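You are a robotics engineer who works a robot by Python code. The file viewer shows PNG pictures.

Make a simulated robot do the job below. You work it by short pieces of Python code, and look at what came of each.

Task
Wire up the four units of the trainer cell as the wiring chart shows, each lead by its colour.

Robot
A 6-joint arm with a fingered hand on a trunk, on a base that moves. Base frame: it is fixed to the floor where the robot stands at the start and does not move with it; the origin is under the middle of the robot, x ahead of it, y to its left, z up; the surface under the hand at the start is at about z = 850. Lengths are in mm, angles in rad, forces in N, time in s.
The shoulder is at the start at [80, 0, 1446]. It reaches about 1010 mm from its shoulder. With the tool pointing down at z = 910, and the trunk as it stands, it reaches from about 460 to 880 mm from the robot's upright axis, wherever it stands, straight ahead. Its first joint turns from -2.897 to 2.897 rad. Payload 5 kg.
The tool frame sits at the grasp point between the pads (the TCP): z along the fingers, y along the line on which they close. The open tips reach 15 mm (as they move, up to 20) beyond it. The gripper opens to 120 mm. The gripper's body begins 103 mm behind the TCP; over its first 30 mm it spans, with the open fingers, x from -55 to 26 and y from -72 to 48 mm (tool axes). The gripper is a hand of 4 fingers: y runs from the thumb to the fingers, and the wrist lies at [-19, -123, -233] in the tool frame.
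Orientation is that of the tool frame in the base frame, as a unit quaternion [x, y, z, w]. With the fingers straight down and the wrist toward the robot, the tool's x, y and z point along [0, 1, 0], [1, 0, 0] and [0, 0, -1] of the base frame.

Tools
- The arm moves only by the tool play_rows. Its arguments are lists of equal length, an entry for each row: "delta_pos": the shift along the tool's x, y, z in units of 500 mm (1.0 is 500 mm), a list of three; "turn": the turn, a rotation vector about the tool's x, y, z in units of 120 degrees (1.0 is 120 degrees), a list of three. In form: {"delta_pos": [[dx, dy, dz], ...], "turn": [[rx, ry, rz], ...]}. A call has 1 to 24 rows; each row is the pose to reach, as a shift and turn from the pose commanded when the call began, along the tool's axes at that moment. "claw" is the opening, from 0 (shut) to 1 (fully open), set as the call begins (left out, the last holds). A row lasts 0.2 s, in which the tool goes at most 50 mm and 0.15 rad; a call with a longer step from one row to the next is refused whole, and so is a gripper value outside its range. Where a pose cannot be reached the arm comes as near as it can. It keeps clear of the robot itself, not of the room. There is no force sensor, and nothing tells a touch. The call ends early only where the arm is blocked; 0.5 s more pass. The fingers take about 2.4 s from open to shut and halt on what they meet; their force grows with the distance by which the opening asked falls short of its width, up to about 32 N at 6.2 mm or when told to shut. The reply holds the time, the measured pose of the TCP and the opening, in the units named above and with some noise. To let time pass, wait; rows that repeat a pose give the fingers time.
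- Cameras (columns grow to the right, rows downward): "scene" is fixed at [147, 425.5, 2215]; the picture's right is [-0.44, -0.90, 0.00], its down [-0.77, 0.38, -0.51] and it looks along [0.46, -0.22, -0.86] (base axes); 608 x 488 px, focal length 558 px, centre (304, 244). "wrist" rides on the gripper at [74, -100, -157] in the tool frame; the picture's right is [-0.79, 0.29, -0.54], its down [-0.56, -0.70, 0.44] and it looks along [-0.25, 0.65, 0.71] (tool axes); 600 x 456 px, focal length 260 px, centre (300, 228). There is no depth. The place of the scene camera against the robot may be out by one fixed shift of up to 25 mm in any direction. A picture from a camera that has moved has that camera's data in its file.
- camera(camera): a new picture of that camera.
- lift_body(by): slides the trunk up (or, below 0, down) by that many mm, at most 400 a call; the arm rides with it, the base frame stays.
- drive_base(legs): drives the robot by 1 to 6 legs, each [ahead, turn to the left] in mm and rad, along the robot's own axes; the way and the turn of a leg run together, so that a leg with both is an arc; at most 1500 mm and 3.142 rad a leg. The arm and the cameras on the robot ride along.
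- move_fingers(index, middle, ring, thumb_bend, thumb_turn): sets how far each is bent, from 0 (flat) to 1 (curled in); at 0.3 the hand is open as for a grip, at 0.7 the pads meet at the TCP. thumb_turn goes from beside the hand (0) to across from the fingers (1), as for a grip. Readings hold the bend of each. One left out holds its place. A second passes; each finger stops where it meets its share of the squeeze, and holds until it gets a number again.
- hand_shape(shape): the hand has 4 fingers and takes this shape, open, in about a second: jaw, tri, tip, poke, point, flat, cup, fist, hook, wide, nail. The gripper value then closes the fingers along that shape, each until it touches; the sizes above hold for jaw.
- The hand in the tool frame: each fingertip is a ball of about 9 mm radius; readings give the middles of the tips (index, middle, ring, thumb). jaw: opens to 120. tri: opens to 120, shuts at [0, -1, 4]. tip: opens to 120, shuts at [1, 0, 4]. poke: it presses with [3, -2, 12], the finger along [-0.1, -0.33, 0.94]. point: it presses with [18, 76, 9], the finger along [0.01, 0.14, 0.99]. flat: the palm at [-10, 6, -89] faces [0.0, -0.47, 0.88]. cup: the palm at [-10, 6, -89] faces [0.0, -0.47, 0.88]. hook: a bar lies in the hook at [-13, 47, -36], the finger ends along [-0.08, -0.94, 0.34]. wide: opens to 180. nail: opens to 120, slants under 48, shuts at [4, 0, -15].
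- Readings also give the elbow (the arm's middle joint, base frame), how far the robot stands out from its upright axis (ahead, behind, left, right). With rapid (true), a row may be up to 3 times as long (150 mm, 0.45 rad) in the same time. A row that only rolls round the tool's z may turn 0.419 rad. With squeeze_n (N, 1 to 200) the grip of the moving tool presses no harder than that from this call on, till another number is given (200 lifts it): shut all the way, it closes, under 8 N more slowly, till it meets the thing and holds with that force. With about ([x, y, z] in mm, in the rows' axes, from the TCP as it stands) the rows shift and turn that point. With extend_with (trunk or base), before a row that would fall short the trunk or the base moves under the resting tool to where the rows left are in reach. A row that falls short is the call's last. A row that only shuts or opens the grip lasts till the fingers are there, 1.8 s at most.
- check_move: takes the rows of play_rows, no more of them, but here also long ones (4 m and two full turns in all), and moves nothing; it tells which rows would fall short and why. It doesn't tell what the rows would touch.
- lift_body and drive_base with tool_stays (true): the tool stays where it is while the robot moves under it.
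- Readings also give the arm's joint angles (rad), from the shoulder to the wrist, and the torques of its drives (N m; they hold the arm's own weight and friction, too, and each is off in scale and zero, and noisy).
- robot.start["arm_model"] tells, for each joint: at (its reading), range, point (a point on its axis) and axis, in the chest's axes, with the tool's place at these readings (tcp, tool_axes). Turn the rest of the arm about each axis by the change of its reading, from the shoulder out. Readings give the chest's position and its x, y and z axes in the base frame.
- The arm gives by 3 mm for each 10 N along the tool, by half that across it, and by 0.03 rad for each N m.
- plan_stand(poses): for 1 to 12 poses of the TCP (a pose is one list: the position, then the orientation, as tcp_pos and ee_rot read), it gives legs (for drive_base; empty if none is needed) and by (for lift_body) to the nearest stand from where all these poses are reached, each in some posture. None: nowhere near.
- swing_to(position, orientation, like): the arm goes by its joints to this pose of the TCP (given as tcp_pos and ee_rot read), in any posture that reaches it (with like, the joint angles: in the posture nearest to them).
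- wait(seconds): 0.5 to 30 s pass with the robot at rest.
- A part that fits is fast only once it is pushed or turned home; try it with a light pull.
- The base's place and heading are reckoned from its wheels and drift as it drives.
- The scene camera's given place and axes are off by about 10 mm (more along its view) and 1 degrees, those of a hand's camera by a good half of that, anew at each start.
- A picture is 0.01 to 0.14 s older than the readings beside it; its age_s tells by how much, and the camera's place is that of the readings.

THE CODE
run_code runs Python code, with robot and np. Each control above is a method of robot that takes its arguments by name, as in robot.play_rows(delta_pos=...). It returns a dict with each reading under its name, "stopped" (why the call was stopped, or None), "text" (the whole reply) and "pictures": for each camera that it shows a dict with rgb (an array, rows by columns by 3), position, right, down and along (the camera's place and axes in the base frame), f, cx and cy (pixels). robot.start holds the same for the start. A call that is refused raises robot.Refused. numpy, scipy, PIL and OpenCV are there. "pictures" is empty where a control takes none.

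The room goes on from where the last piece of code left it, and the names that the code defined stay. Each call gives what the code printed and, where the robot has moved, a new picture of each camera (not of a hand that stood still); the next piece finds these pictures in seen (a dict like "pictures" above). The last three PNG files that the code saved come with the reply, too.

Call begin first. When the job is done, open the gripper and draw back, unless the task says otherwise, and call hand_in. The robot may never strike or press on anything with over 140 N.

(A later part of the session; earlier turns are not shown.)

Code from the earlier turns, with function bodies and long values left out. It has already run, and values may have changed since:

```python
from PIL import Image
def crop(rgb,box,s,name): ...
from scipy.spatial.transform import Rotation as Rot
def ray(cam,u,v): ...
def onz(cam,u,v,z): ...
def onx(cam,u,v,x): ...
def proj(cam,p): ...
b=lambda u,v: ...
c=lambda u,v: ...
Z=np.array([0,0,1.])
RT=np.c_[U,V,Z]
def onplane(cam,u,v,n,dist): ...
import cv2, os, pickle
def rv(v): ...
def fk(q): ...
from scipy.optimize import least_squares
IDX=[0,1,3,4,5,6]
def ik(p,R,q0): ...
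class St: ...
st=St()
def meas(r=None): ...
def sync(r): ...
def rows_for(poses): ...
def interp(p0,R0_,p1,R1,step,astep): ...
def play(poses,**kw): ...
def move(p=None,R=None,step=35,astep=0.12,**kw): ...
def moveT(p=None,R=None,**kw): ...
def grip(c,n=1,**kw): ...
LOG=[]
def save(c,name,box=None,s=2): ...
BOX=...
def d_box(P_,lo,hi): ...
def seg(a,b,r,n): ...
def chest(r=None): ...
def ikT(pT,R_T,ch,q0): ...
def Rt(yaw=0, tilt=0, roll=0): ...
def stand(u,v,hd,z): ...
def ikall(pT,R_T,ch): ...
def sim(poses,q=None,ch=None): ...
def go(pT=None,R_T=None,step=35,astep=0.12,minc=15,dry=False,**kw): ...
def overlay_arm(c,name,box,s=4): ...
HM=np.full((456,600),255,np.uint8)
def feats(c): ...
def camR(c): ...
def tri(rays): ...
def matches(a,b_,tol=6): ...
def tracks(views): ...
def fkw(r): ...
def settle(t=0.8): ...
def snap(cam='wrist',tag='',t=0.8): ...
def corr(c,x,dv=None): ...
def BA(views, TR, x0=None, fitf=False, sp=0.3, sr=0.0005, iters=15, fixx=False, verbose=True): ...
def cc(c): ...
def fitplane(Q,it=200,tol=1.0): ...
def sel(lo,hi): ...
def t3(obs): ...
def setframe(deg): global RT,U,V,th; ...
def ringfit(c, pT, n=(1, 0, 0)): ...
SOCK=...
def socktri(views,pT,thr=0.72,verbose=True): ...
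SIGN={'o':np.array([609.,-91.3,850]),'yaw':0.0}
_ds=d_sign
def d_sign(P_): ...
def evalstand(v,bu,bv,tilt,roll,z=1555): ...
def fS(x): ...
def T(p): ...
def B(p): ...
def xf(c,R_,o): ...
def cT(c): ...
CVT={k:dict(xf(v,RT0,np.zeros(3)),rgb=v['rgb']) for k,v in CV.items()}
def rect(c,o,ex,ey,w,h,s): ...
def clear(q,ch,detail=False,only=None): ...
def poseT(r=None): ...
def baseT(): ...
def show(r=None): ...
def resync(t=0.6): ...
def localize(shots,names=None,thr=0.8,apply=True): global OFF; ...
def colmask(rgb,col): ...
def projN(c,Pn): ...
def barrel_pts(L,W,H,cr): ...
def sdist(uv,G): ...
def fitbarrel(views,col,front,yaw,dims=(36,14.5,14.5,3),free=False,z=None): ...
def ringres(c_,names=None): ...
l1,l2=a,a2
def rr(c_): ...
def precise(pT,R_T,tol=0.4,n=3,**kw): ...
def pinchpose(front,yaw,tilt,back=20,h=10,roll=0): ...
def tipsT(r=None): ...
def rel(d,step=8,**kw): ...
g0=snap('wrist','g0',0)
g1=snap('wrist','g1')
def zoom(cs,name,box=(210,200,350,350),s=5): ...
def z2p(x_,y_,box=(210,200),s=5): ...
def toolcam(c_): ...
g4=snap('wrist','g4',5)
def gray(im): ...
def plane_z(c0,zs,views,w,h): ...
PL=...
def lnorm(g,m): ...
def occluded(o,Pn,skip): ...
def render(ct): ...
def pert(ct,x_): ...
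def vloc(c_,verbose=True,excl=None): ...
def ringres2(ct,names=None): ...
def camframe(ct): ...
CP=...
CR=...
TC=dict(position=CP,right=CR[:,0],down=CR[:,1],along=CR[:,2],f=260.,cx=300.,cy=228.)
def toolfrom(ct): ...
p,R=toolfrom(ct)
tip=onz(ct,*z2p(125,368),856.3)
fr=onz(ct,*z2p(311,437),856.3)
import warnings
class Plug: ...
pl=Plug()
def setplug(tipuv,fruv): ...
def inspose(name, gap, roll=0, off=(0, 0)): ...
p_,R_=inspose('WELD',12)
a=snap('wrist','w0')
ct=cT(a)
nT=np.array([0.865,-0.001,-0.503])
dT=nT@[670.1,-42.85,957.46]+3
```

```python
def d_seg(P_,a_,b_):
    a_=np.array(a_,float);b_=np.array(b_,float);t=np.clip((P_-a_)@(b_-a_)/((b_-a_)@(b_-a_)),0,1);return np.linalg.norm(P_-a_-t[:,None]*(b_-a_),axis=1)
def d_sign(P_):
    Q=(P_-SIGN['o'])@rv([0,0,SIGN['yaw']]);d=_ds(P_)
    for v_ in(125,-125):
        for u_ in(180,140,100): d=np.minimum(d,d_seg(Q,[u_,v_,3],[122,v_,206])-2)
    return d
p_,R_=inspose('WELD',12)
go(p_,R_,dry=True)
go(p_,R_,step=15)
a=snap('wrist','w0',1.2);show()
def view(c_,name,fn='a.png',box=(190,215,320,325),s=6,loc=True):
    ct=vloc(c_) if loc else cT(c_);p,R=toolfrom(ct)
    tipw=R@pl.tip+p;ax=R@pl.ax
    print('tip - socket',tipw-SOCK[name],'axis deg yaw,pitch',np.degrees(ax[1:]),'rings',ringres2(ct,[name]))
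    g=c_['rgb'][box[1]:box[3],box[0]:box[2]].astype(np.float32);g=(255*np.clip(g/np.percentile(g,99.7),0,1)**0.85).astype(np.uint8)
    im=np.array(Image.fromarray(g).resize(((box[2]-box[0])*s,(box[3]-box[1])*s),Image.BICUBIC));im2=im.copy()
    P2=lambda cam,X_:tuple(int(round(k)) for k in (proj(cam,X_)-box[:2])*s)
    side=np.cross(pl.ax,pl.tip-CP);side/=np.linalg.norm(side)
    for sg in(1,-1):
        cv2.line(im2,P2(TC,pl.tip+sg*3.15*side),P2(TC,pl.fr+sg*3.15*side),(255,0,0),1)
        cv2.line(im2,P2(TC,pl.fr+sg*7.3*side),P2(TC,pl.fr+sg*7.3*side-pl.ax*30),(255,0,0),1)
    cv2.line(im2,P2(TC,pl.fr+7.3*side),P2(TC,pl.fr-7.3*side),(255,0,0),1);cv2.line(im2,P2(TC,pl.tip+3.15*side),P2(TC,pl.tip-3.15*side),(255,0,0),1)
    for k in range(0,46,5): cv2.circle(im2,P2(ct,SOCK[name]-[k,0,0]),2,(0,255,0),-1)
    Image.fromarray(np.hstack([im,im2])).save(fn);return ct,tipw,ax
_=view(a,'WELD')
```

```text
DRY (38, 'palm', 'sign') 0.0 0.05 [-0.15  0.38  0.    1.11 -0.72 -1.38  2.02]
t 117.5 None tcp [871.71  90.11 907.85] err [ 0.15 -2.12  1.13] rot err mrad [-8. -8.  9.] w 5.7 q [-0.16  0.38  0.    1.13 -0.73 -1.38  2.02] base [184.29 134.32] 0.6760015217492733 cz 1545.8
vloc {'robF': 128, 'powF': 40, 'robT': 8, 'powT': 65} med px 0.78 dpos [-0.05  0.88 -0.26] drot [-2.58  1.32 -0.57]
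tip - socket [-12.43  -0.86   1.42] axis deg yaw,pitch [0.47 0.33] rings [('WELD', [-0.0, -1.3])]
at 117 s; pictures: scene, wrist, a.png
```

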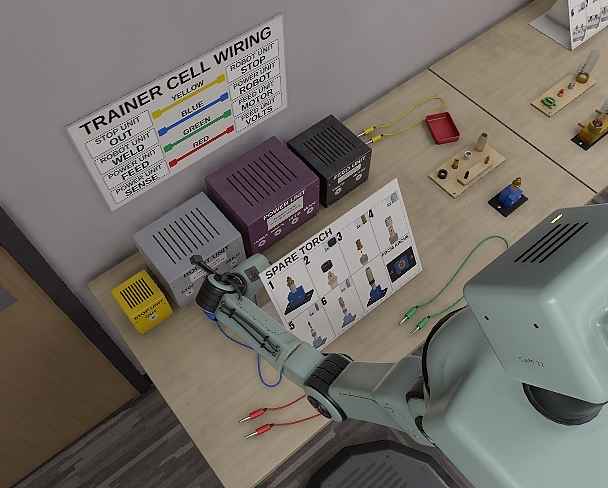

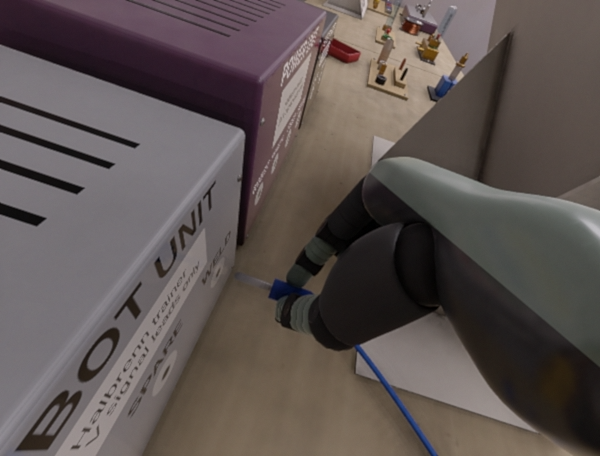

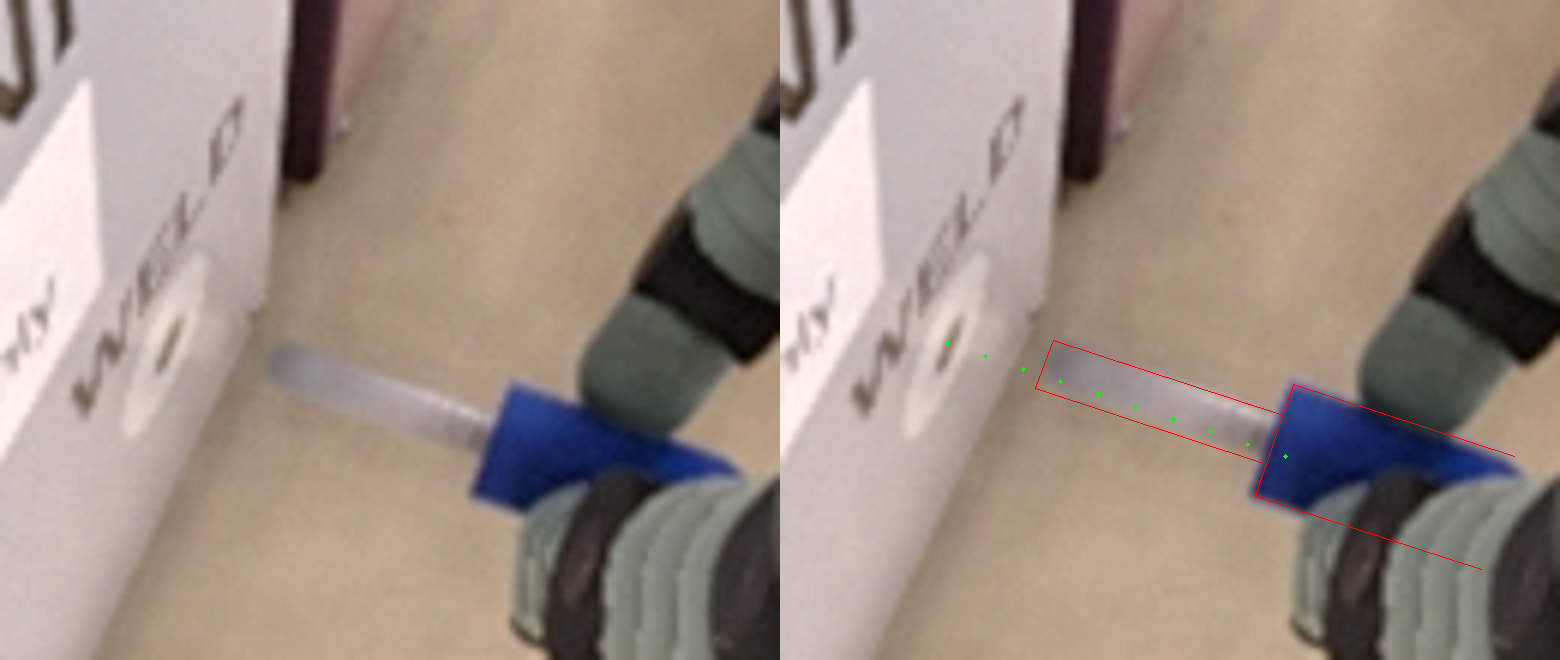

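```python
rel([8,1.5,-1.9],step=4);a=snap('wrist','w1',1.0);show();_=view(a,'WELD')
```

```text
t 119.4 None tcp [880.09  92.37 905.45] err [ 0.52 -1.35  0.63] rot err mrad [-8. -8.  9.] w 5.7 q [-0.16  0.4   0.    1.08 -0.73 -1.36  2.04] base [184.29 134.32] 0.6760015217492733 cz 1545.8
vloc {'robF': 114, 'powF': 37, 'robT': 6, 'powT': 53} med px 0.7 dpos [-1.24  0.37 -0.5 ] drot [-2.61 -0.69  1.37]
tip - socket [-4.53  0.78 -0.69] axis deg yaw,pitch [0.48 0.37] rings [('WELD', [-0.8, -1.1])]
at 119 s; pictures: scene, wrist, a.png
```

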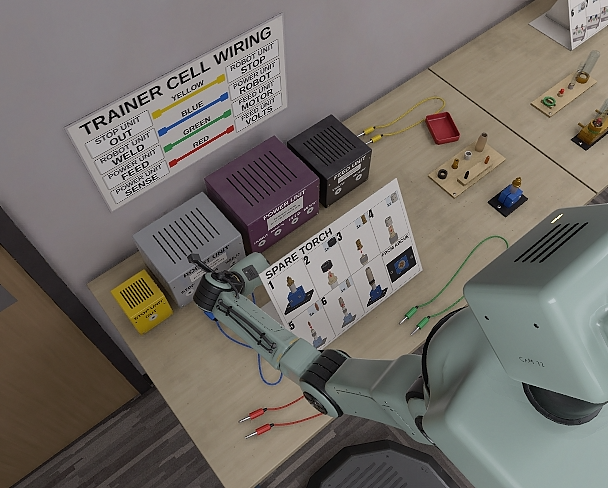

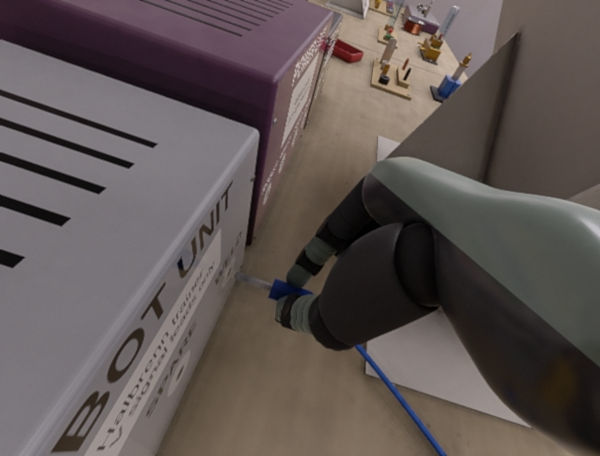

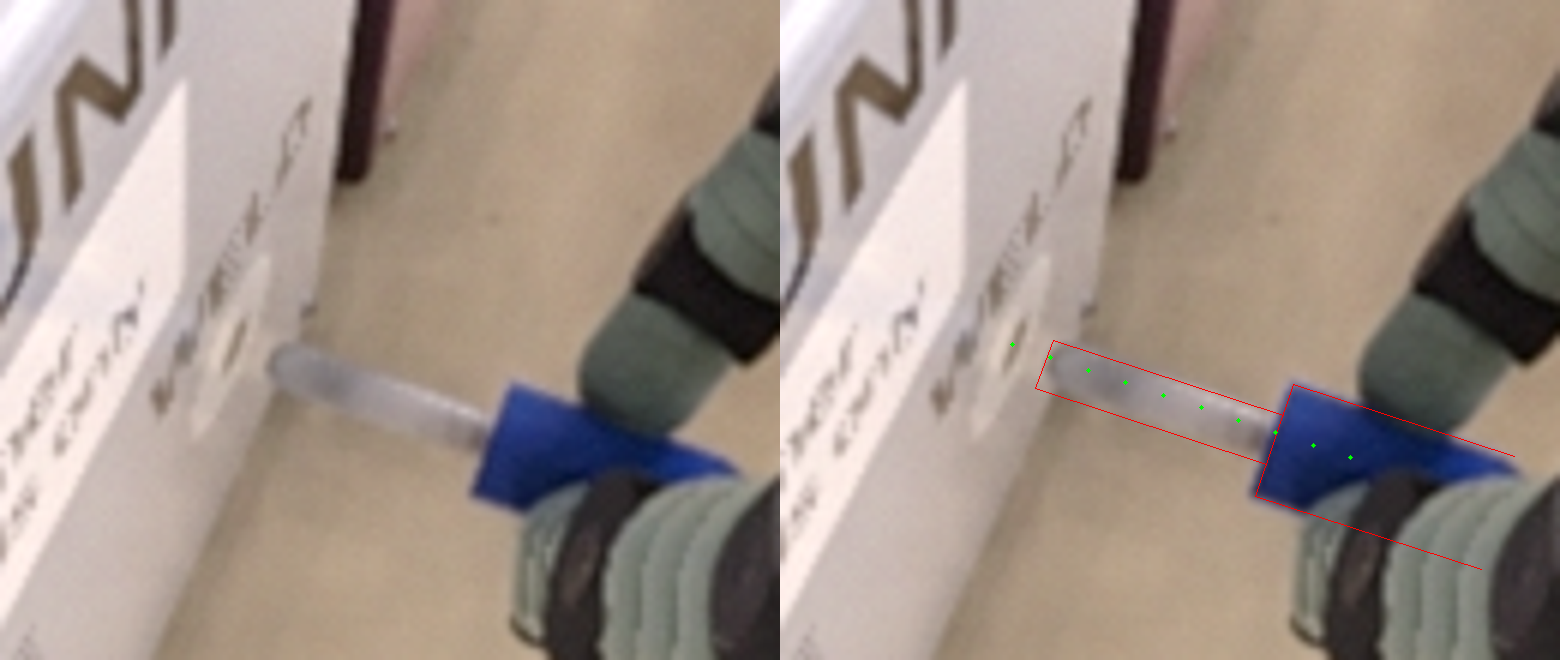

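```python
print(st.r['joint torques'])
rel([9.5,-0.6,0.5],step=2.5);a=snap('wrist','w2',0.8);show();print(st.r['joint torques'],st.r['fingertips']);_=view(a,'WELD')
```

```text
[-0.43, 22.05, 0.13, 9.79, -1.23, 0.48, 0.11]
t 121.6 None tcp [889.93  93.39 905.65] err [0.87 0.27 0.33] rot err mrad [-4. -3.  9.] w 5.6 q [-0.15  0.43  0.    1.03 -0.73 -1.35  2.04] base [184.29 134.32] 0.6760015217492733 cz 1545.8
[-0.64, 21.83, 0.06, 9.15, -1.23, 0.46, 0.05] [[1.7, 11.3, 5.1], [-10.8, -1.0, -69.3], [-32.8, -4.9, -76.9], [-0.4, -17.3, 4.0]]
vloc {'robF': 95, 'powF': 28, 'robT': 7, 'powT': 52} med px 0.69 dpos [0.29 1.25 0.06] drot [-0.15  1.3   1.11]
tip - socket [ 5.21  1.43 -0.32] axis deg yaw,pitch [0.47 0.06] rings []
at 122 s; pictures: scene, wrist, a.png
```

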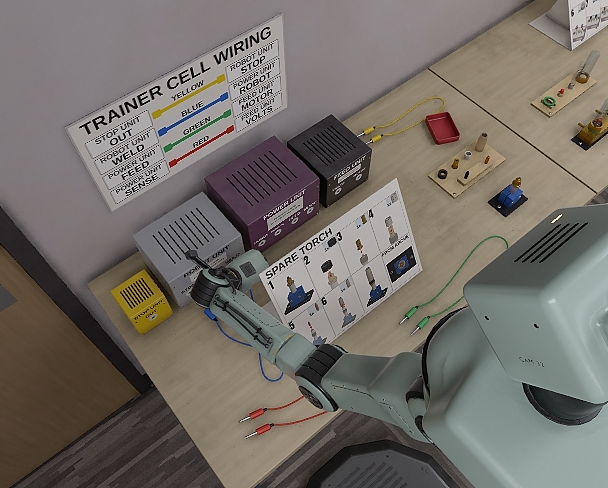

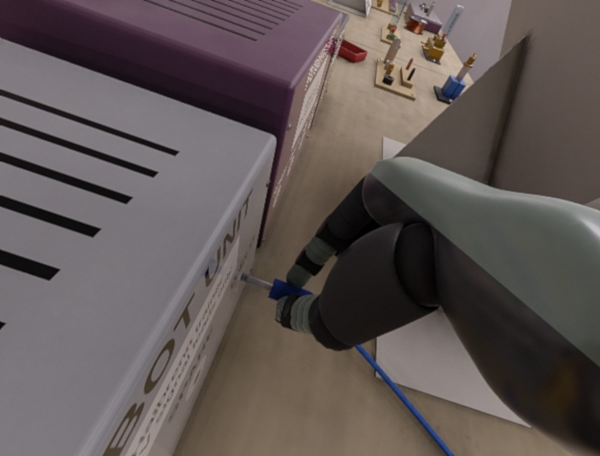

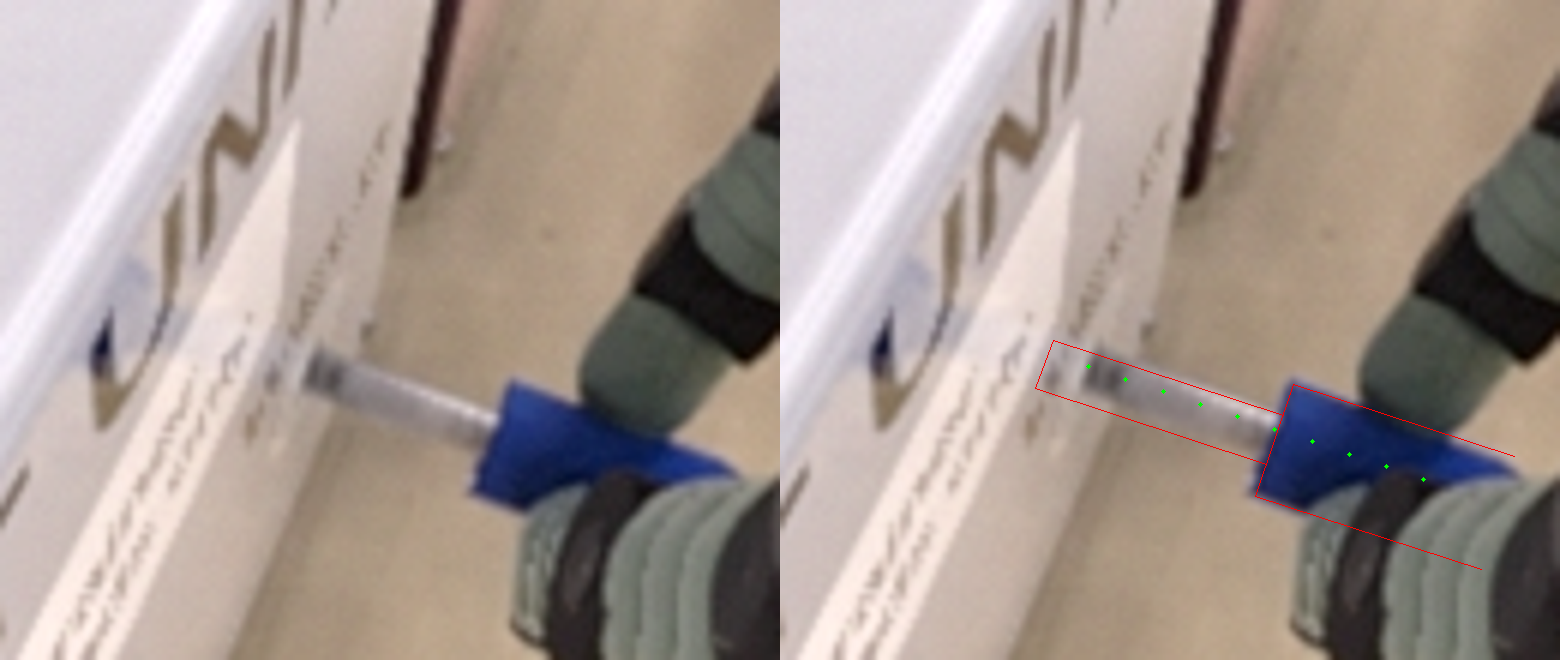

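```python
def jac():
    q=np.array(st.r['joint angles']);c0,Rc=chest();p0,_,_=fk(q);J=[]
    for i in IDX:
        d=np.zeros(7);d[i]=1e-4;J.append(RT.T@Rc@(fk(q+d)[0]-p0)/1e-4/1000)
    return np.array(J)
def force(t0):
    dt=(np.array(st.r['joint torques'])-t0)[IDX];return np.linalg.lstsq(jac(),dt,rcond=None)[0]
t0=np.array(st.r['joint torques']);shots=[]
for d in([8,-0.8,0],[7,0,0],[5,0,0]):
    rel(d,step=2.5);shots.append(snap('wrist','w3',0.6));print(poseT()[0],poseT()[0]-T(st.p),'F',force(t0),st.r['fingertips'][0],st.r['fingertips'][3])
zoom(shots,'b.png',(220,230,330,330),4);_=view(shots[-1],'WELD',loc=False)
```

```text
[892.98  90.47 905.45] [-4.08 -1.85  0.13] F [10.05  0.02 -2.02] [4.0, 10.1, 4.8] [-0.5, -14.7, 2.9]
[896.84  90.35 907.55] [-7.22 -1.98  2.23] F [17.87 -0.94 -4.34] [3.1, 10.0, 4.9] [-2.3, -14.6, 3.0]
[901.42  92.11 906.85] [-7.64 -0.21  1.53] F [21.5  -1.15 -8.29] [2.9, 9.7, 5.4] [-6.0, -14.4, 2.9]
tip - socket [18.75  0.42  0.47] axis deg yaw,pitch [ 0.09 -0.39] rings []
at 127 s; pictures: scene, wrist, b.png, a.png
```

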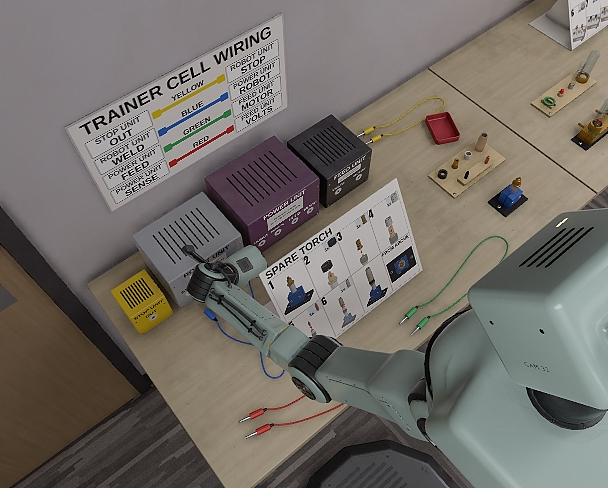

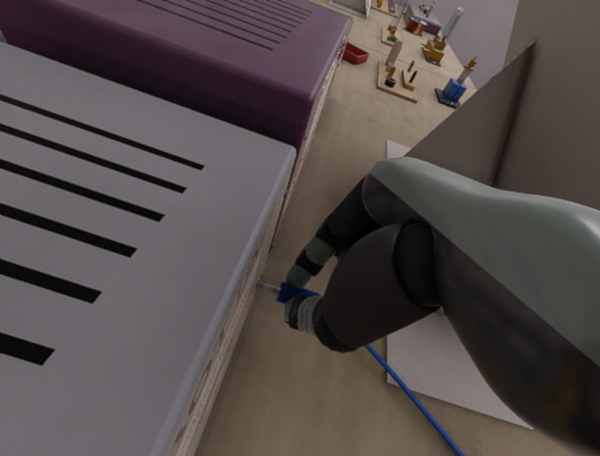

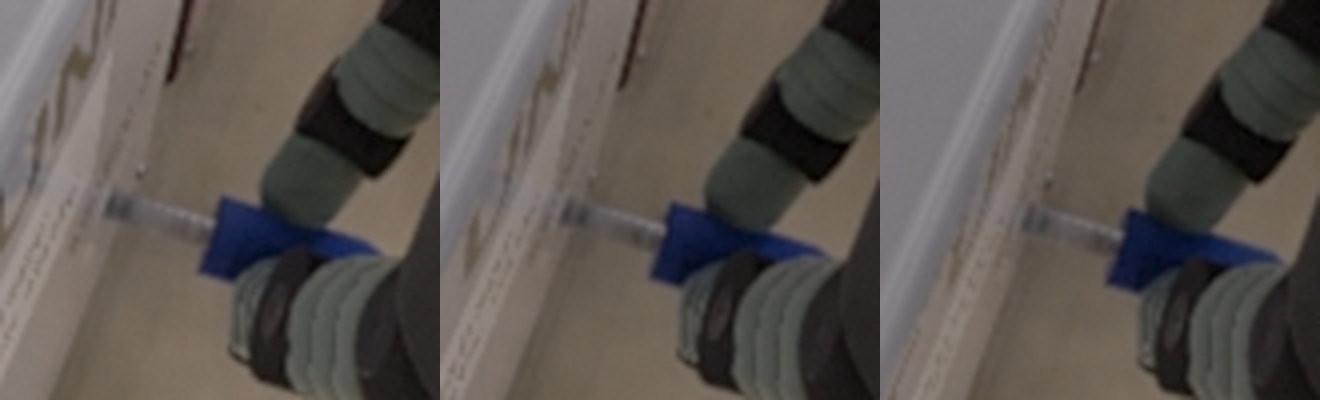

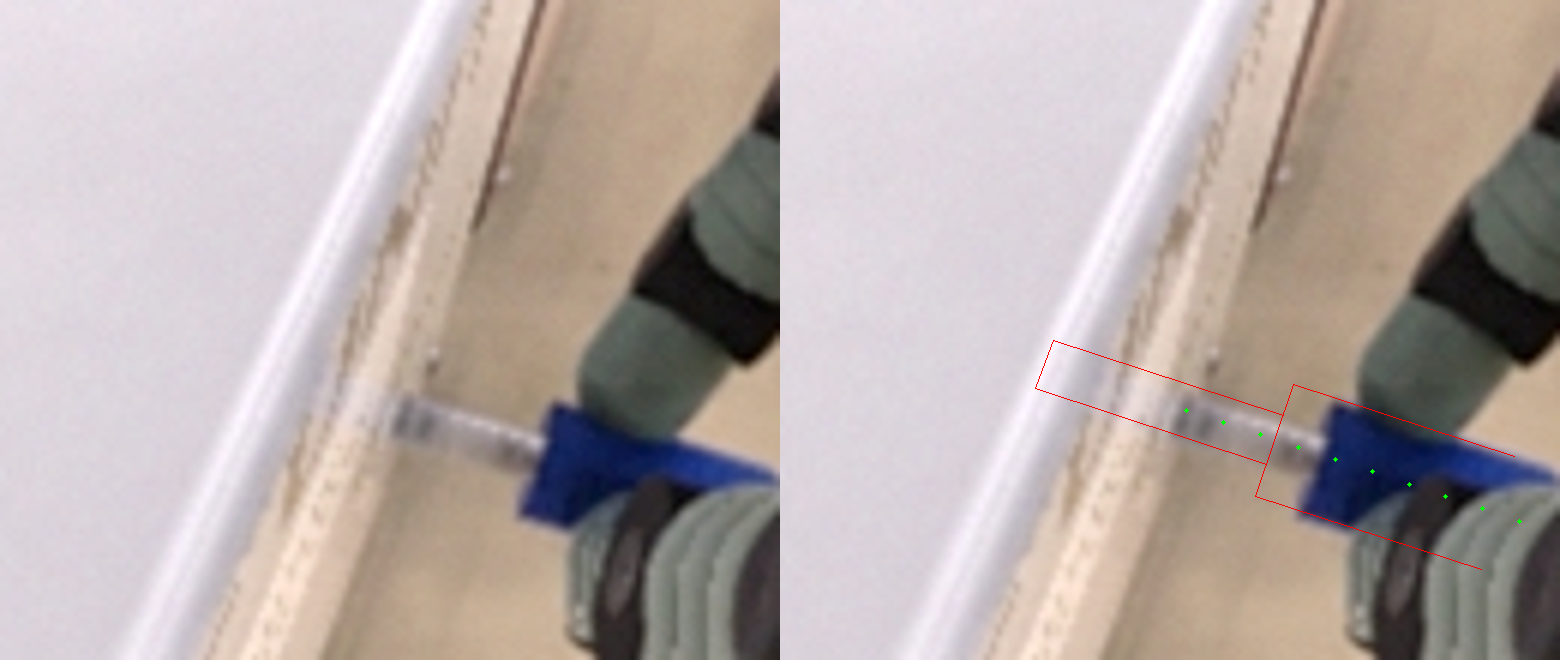

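```python
shots=[]
for d in([-5,0,0],[-4,0,0],[-3,0,0]):
    rel(d,step=2.5);shots.append(snap('wrist','w4',0.6));print(poseT()[0],poseT()[0]-T(st.p),'F',force(t0),st.r['fingertips'][0],st.r['fingertips'][3])
zoom(shots,'b.png',(220,230,330,330),4);_=view(shots[-1],'WELD')
```

```text
[901.32  91.62 907.65] [-2.75 -0.7   2.33] F [11.76  0.55 -4.76] [2.9, 9.7, 5.4] [-5.2, -14.8, 3.4]
[900.77  91.02 908.35] [ 0.71 -1.3   3.03] F [ 3.65 -1.63 -2.96] [2.9, 9.8, 5.8] [-5.2, -14.8, 3.4]
[899.85  91.94 907.15] [ 2.79 -0.38  1.83] F [-0.89 -0.17 -1.3 ] [2.9, 9.8, 5.8] [-3.8, -15.6, 2.6]
vloc {'robF': 63, 'powF': 12, 'robT': 15, 'powT': 105} med px 0.4 dpos [-0.31 -0.87  0.05] drot [1.   0.9  0.44]
tip - socket [15.4  -0.01  1.74] axis deg yaw,pitch [0.15 0.26] rings []
at 131 s; pictures: scene, wrist, b.png, a.png
```

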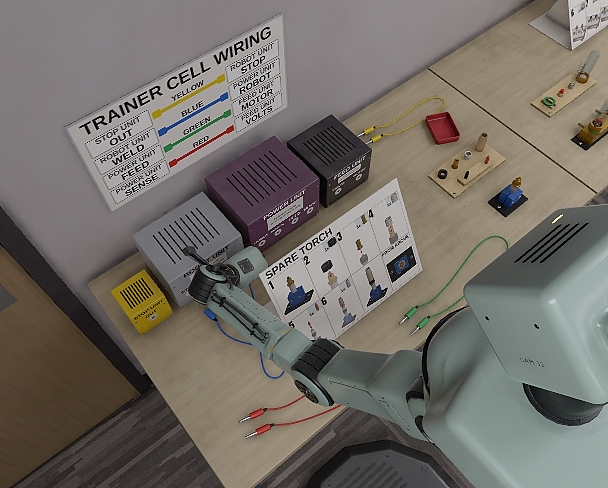

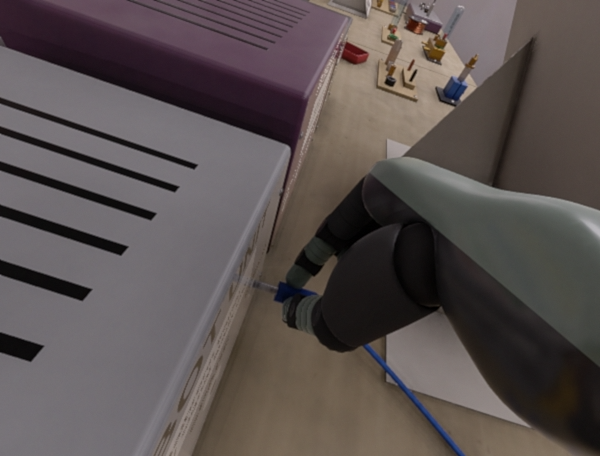

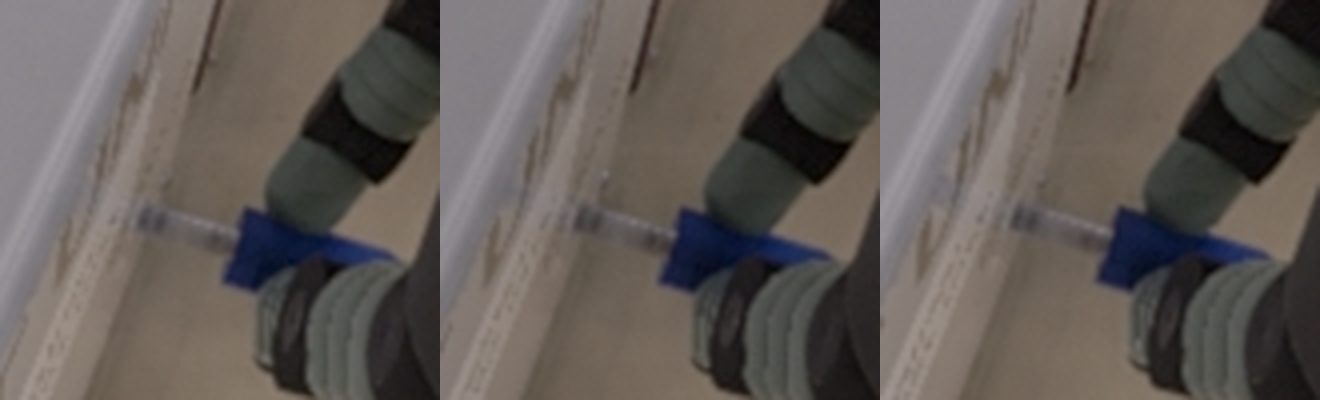

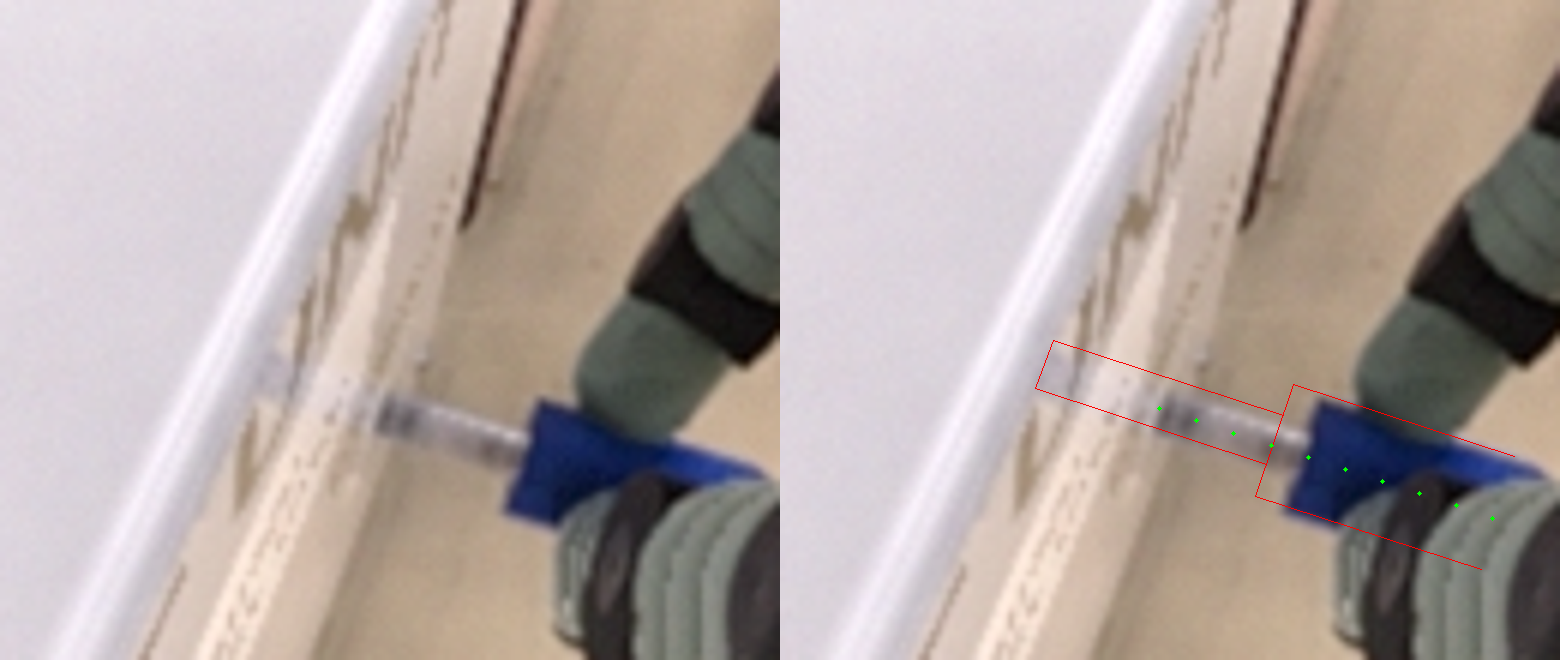

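```python
rel([1.5,0,0]);grip(0.22,2);a=snap('wrist','w5');show();_=view(a,'WELD',box=(210,225,340,335))
```

```text
t 133.6 None tcp [900.25  92.37 906.25] err [1.69 0.04 0.93] rot err mrad [-5. -0.  5.] w 29.1 q [-0.15  0.47  0.    0.97 -0.73 -1.33  2.05] base [184.29 134.32] 0.6760015217492733 cz 1545.6
vloc {'robF': 57, 'powF': 8, 'robT': 15, 'powT': 91} med px 0.54 dpos [-0.63  0.14  0.7 ] drot [ 1.81  1.31 -0.17]
tip - socket [15.42  0.29 -0.86] axis deg yaw,pitch [0.25 0.07] rings []
at 134 s; pictures: scene, wrist, a.png
```

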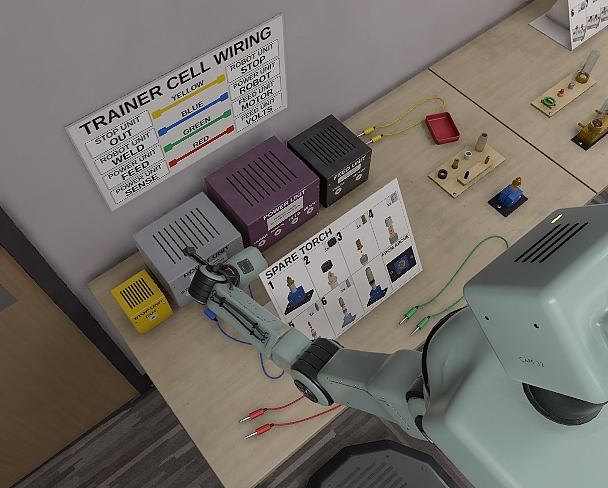

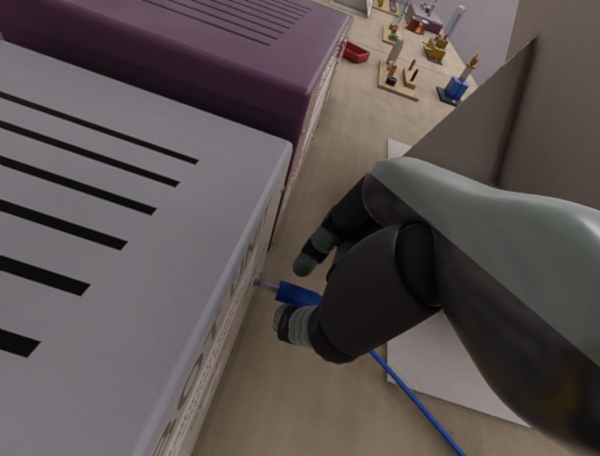

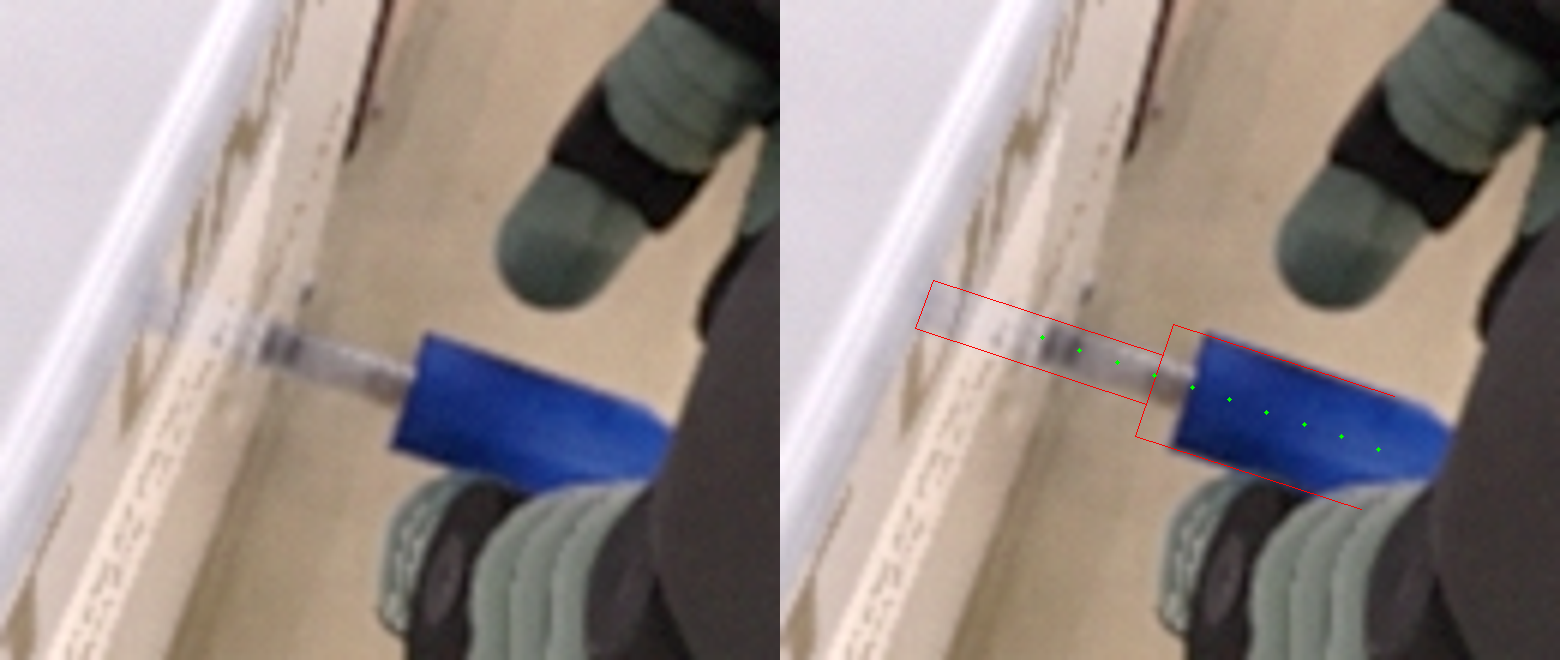

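```python
PIN=np.array([1.2,-1.0,4.3])
def regrip_pose(name,out,back=22,R=None):
    R=poseT()[1] if R is None else R
    return SOCK[name]+[-out-back,0,-0.5]-R@PIN,R
resync()
p_,R_=regrip_pose('WELD',20.3,R=Rt(0,20.5,0));print(p_,poseT()[0])
precise(p_,R_,step=5,tol=0.7,minc=5)
grip(0.0,3,squeeze_n=32);a=snap('wrist','w6');show();print(st.r['fingertips'])
t0=np.array(st.r['joint torques']);shots=[a]
for d in([4,0,0],[4,0,0],[4,0,0]):
    rel(d,step=2);shots.append(snap('wrist','w7',0.6));print(poseT()[0],poseT()[0]-T(st.p),'F',force(t0),st.r['fingertips'][0],st.r['fingertips'][3])
zoom(shots,'b.png',(230,230,330,330),4)
```

```text
[889.67  93.5  900.21] [900.25  92.37 906.25]
t 141.9 None tcp [889.24  93.03 899.55] err [-1.07 -2.12 -0.62] rot err mrad [-1. -1.  2.] w 11.9 q [-0.14  0.41  0.    1.04 -0.72 -1.31  1.99] base [184.29 134.32] 0.6760015217492733 cz 1545.6
[[2.6, 13.0, 3.8], [-11.7, -3.2, -69.0], [-32.9, -6.5, -77.4], [0.1, -13.6, 2.6]]
[890.43  92.87 899.85] [-3.87 -2.28 -0.32] F [ 6.09 -0.68 -1.49] [2.6, 13.0, 3.8] [-1.2, -13.6, 1.8]
[895.59  94.   899.75] [-2.71 -1.15 -0.42] F [ 6.34 -1.37 -1.91] [2.6, 13.0, 3.8] [0.1, -13.5, 1.7]
[896.18  93.87 899.05] [-6.13 -1.28 -1.12] F [ 9.13 -1.67 -1.17] [2.6, 13.0, 3.8] [0.1, -13.5, 1.7]
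at 146 s; pictures: scene, wrist, b.png
```

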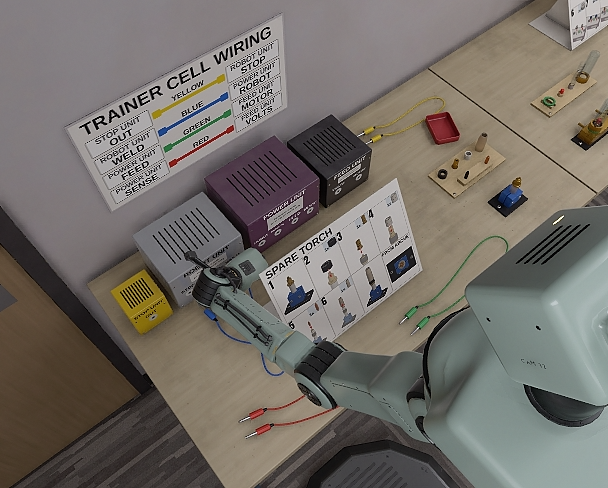

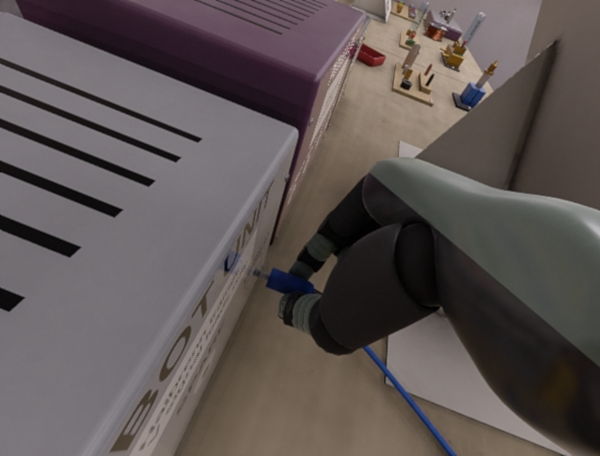

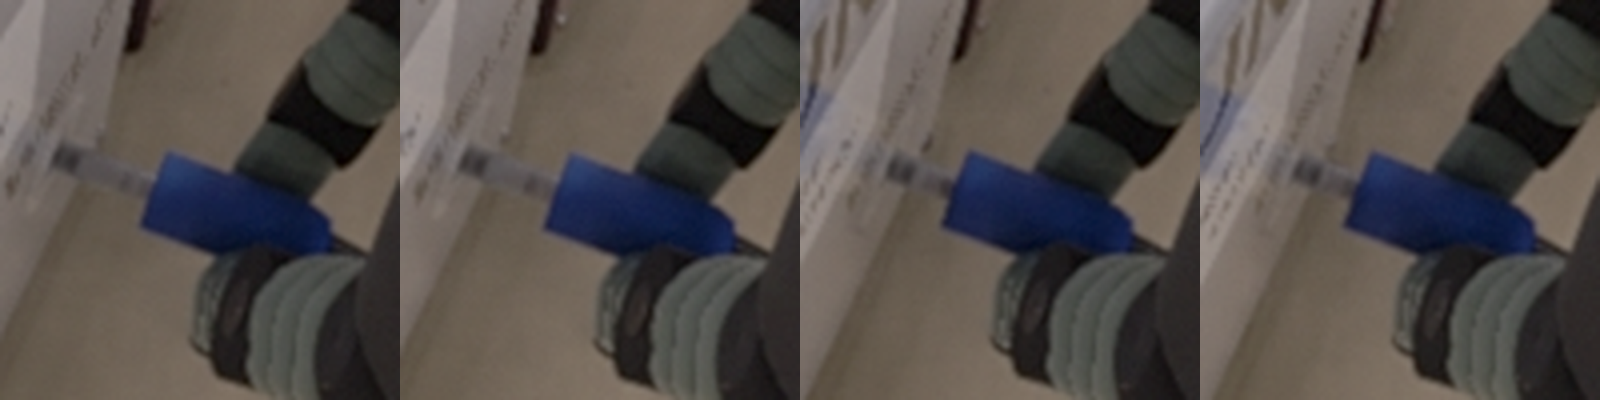

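```python
shots=[]
for k in range(6):
    rel([4,0,0],step=2);shots.append(snap('wrist','w8',0.6));F=force(t0);print(poseT()[0],poseT()[0]-T(st.p),'F',F,st.r['fingertips'][0],st.r['fingertips'][3])
    if F[0]>21: break
zoom(shots[-4:],'b.png',(230,230,330,330),4)
```

```text
[898.96  94.9  899.15] [-7.34 -0.25 -1.02] F [15.97 -1.35 -4.1 ] [2.6, 13.0, 3.8] [-0.8, -13.8, 2.1]
[901.53  93.52 899.35] [-8.78 -1.63 -0.82] F [21.35 -1.8  -4.67] [2.6, 13.0, 3.8] [-0.8, -13.8, 2.1]
at 149 s; pictures: scene, wrist, b.png
```

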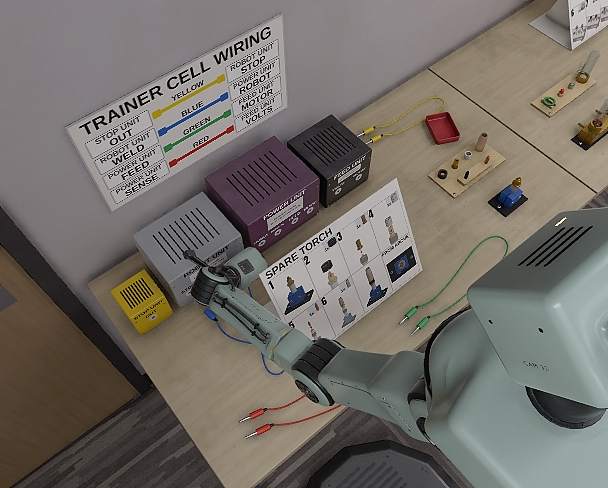

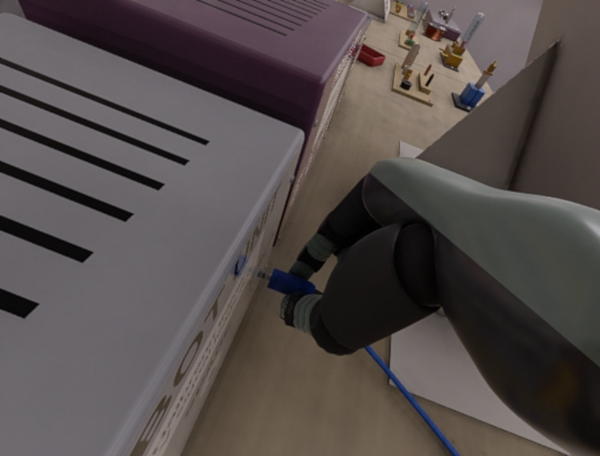

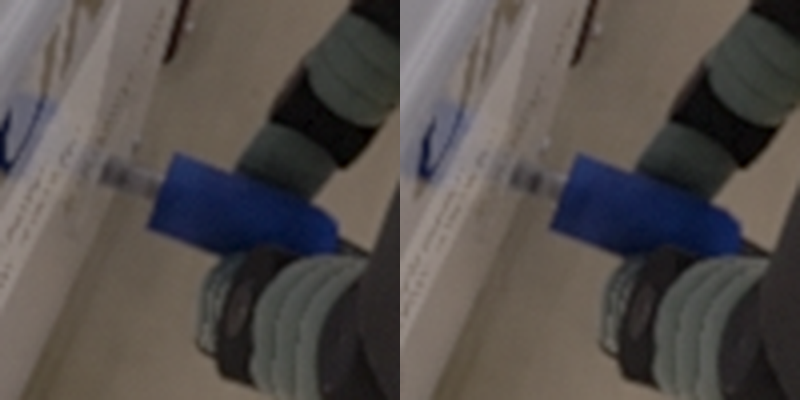

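```python
shots=[]
for k in range(5):
    rel([3,0,0],step=1.5);shots.append(snap('wrist','w8',0.6));F=force(t0);print(poseT()[0],poseT()[0]-T(st.p),'F',F,st.r['fingertips'][0],st.r['fingertips'][3])
    if F[0]>30: break
zoom(shots[-4:],'b.png',(230,230,330,330),4)
```

```text
[905.19  95.28 899.15] [-8.12  0.13 -1.02] F [17.57 -1.4  -5.95] [2.6, 13.0, 3.8] [-0.8, -13.8, 2.1]
[907.22  95.24 900.05] [-9.08  0.09 -0.12] F [21.53 -3.77 -6.89] [2.6, 13.0, 3.8] [-0.8, -13.8, 2.1]
[910.33  93.54 898.95] [-8.97 -1.61 -1.22] F [20.07 -2.62 -5.63] [2.6, 13.0, 3.8] [-0.8, -13.8, 2.1]
[910.38  94.24 899.65] [-11.92  -0.9   -0.52] F [24.91 -3.02 -6.39] [2.6, 13.0, 3.8] [-1.8, -14.0, 2.0]
[911.87  94.02 898.85] [-13.43  -1.13  -1.32] F [29.04 -3.93 -7.86] [2.6, 13.0, 3.8] [-2.0, -13.8, 2.1]
at 155 s; pictures: scene, wrist, b.png
```

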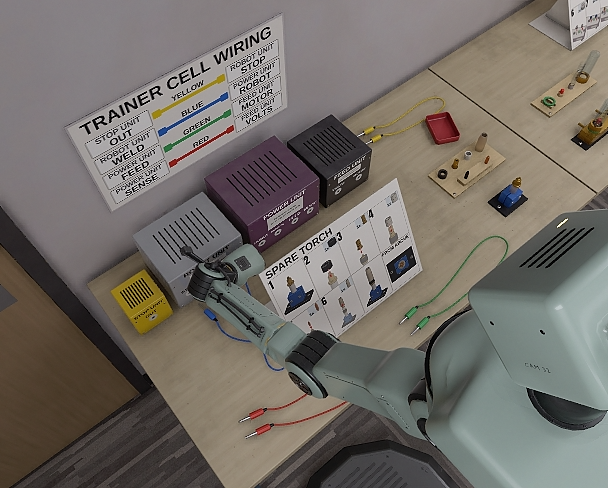

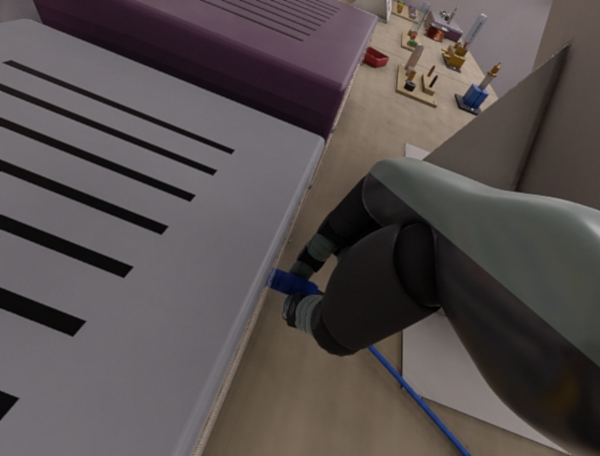

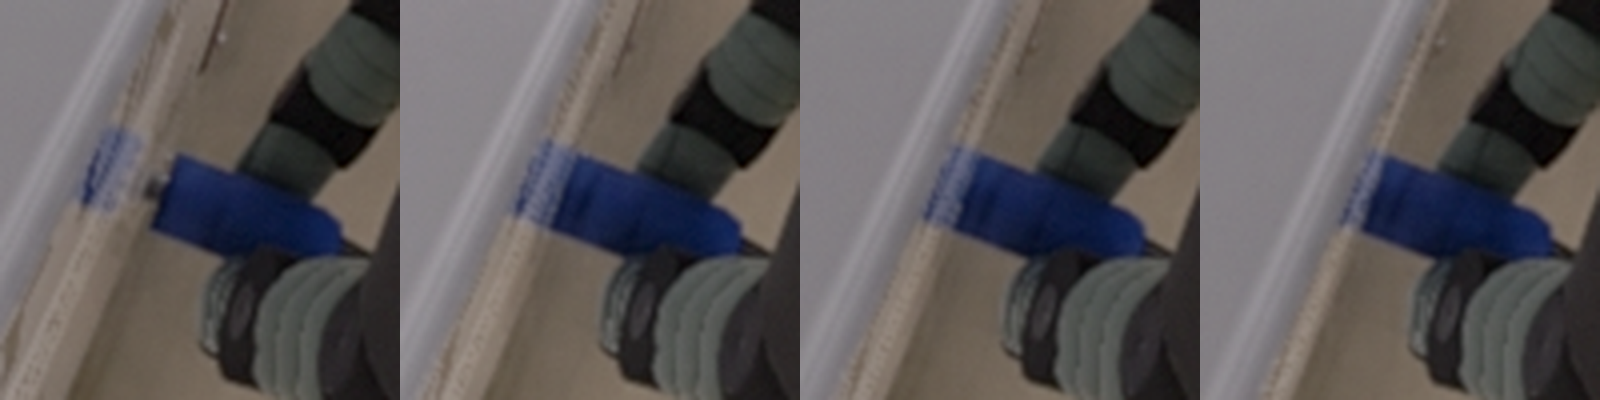

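```python
shots=[]
for d in(-12,-3):
    rel([d,0,0],step=3);shots.append(snap('wrist','w9',0.6));F=force(t0);print(poseT()[0],poseT()[0]-T(st.p),'F',F)
rel([2,0,0]);grip(0.24,2);resync()
go(poseT()[0]+[-10,0,35],None,step=15,minc=5);go([850,180,960],Rt(5,22,0));go([815,215,950],Rt(10,22,0))
a=snap('wrist','i1');shots.append(a);zoom(shots,'b.png',(210,150,350,330),3)
ct=vloc(a)
Image.fromarray(rect(ct,[850,170,856.3],[0,-1,0],[-1,0,0],300,220,4)).save('a.png')
Image.fromarray(rect(ct,[905,94.5,897.1],[0,-1,0],[-1,0,0],80,100,8)).save('c.png')
```

```text
[910.22  93.97 898.45] [-3.08 -1.18 -1.72] F [ 5.69 -2.5  -0.95]
[909.81  93.96 898.85] [-0.49 -1.19 -1.32] F [-0.53 -1.83  1.22]
vloc {'stopF': 24, 'robF': 84, 'powF': 38, 'stopT': 1, 'robT': 90, 'powT': 34} med px 0.44 dpos [-0.1  -1.02 -0.91] drot [-0.53  0.27 -0.79]
at 166 s; pictures: scene, wrist, b.png, a.png, c.png
```

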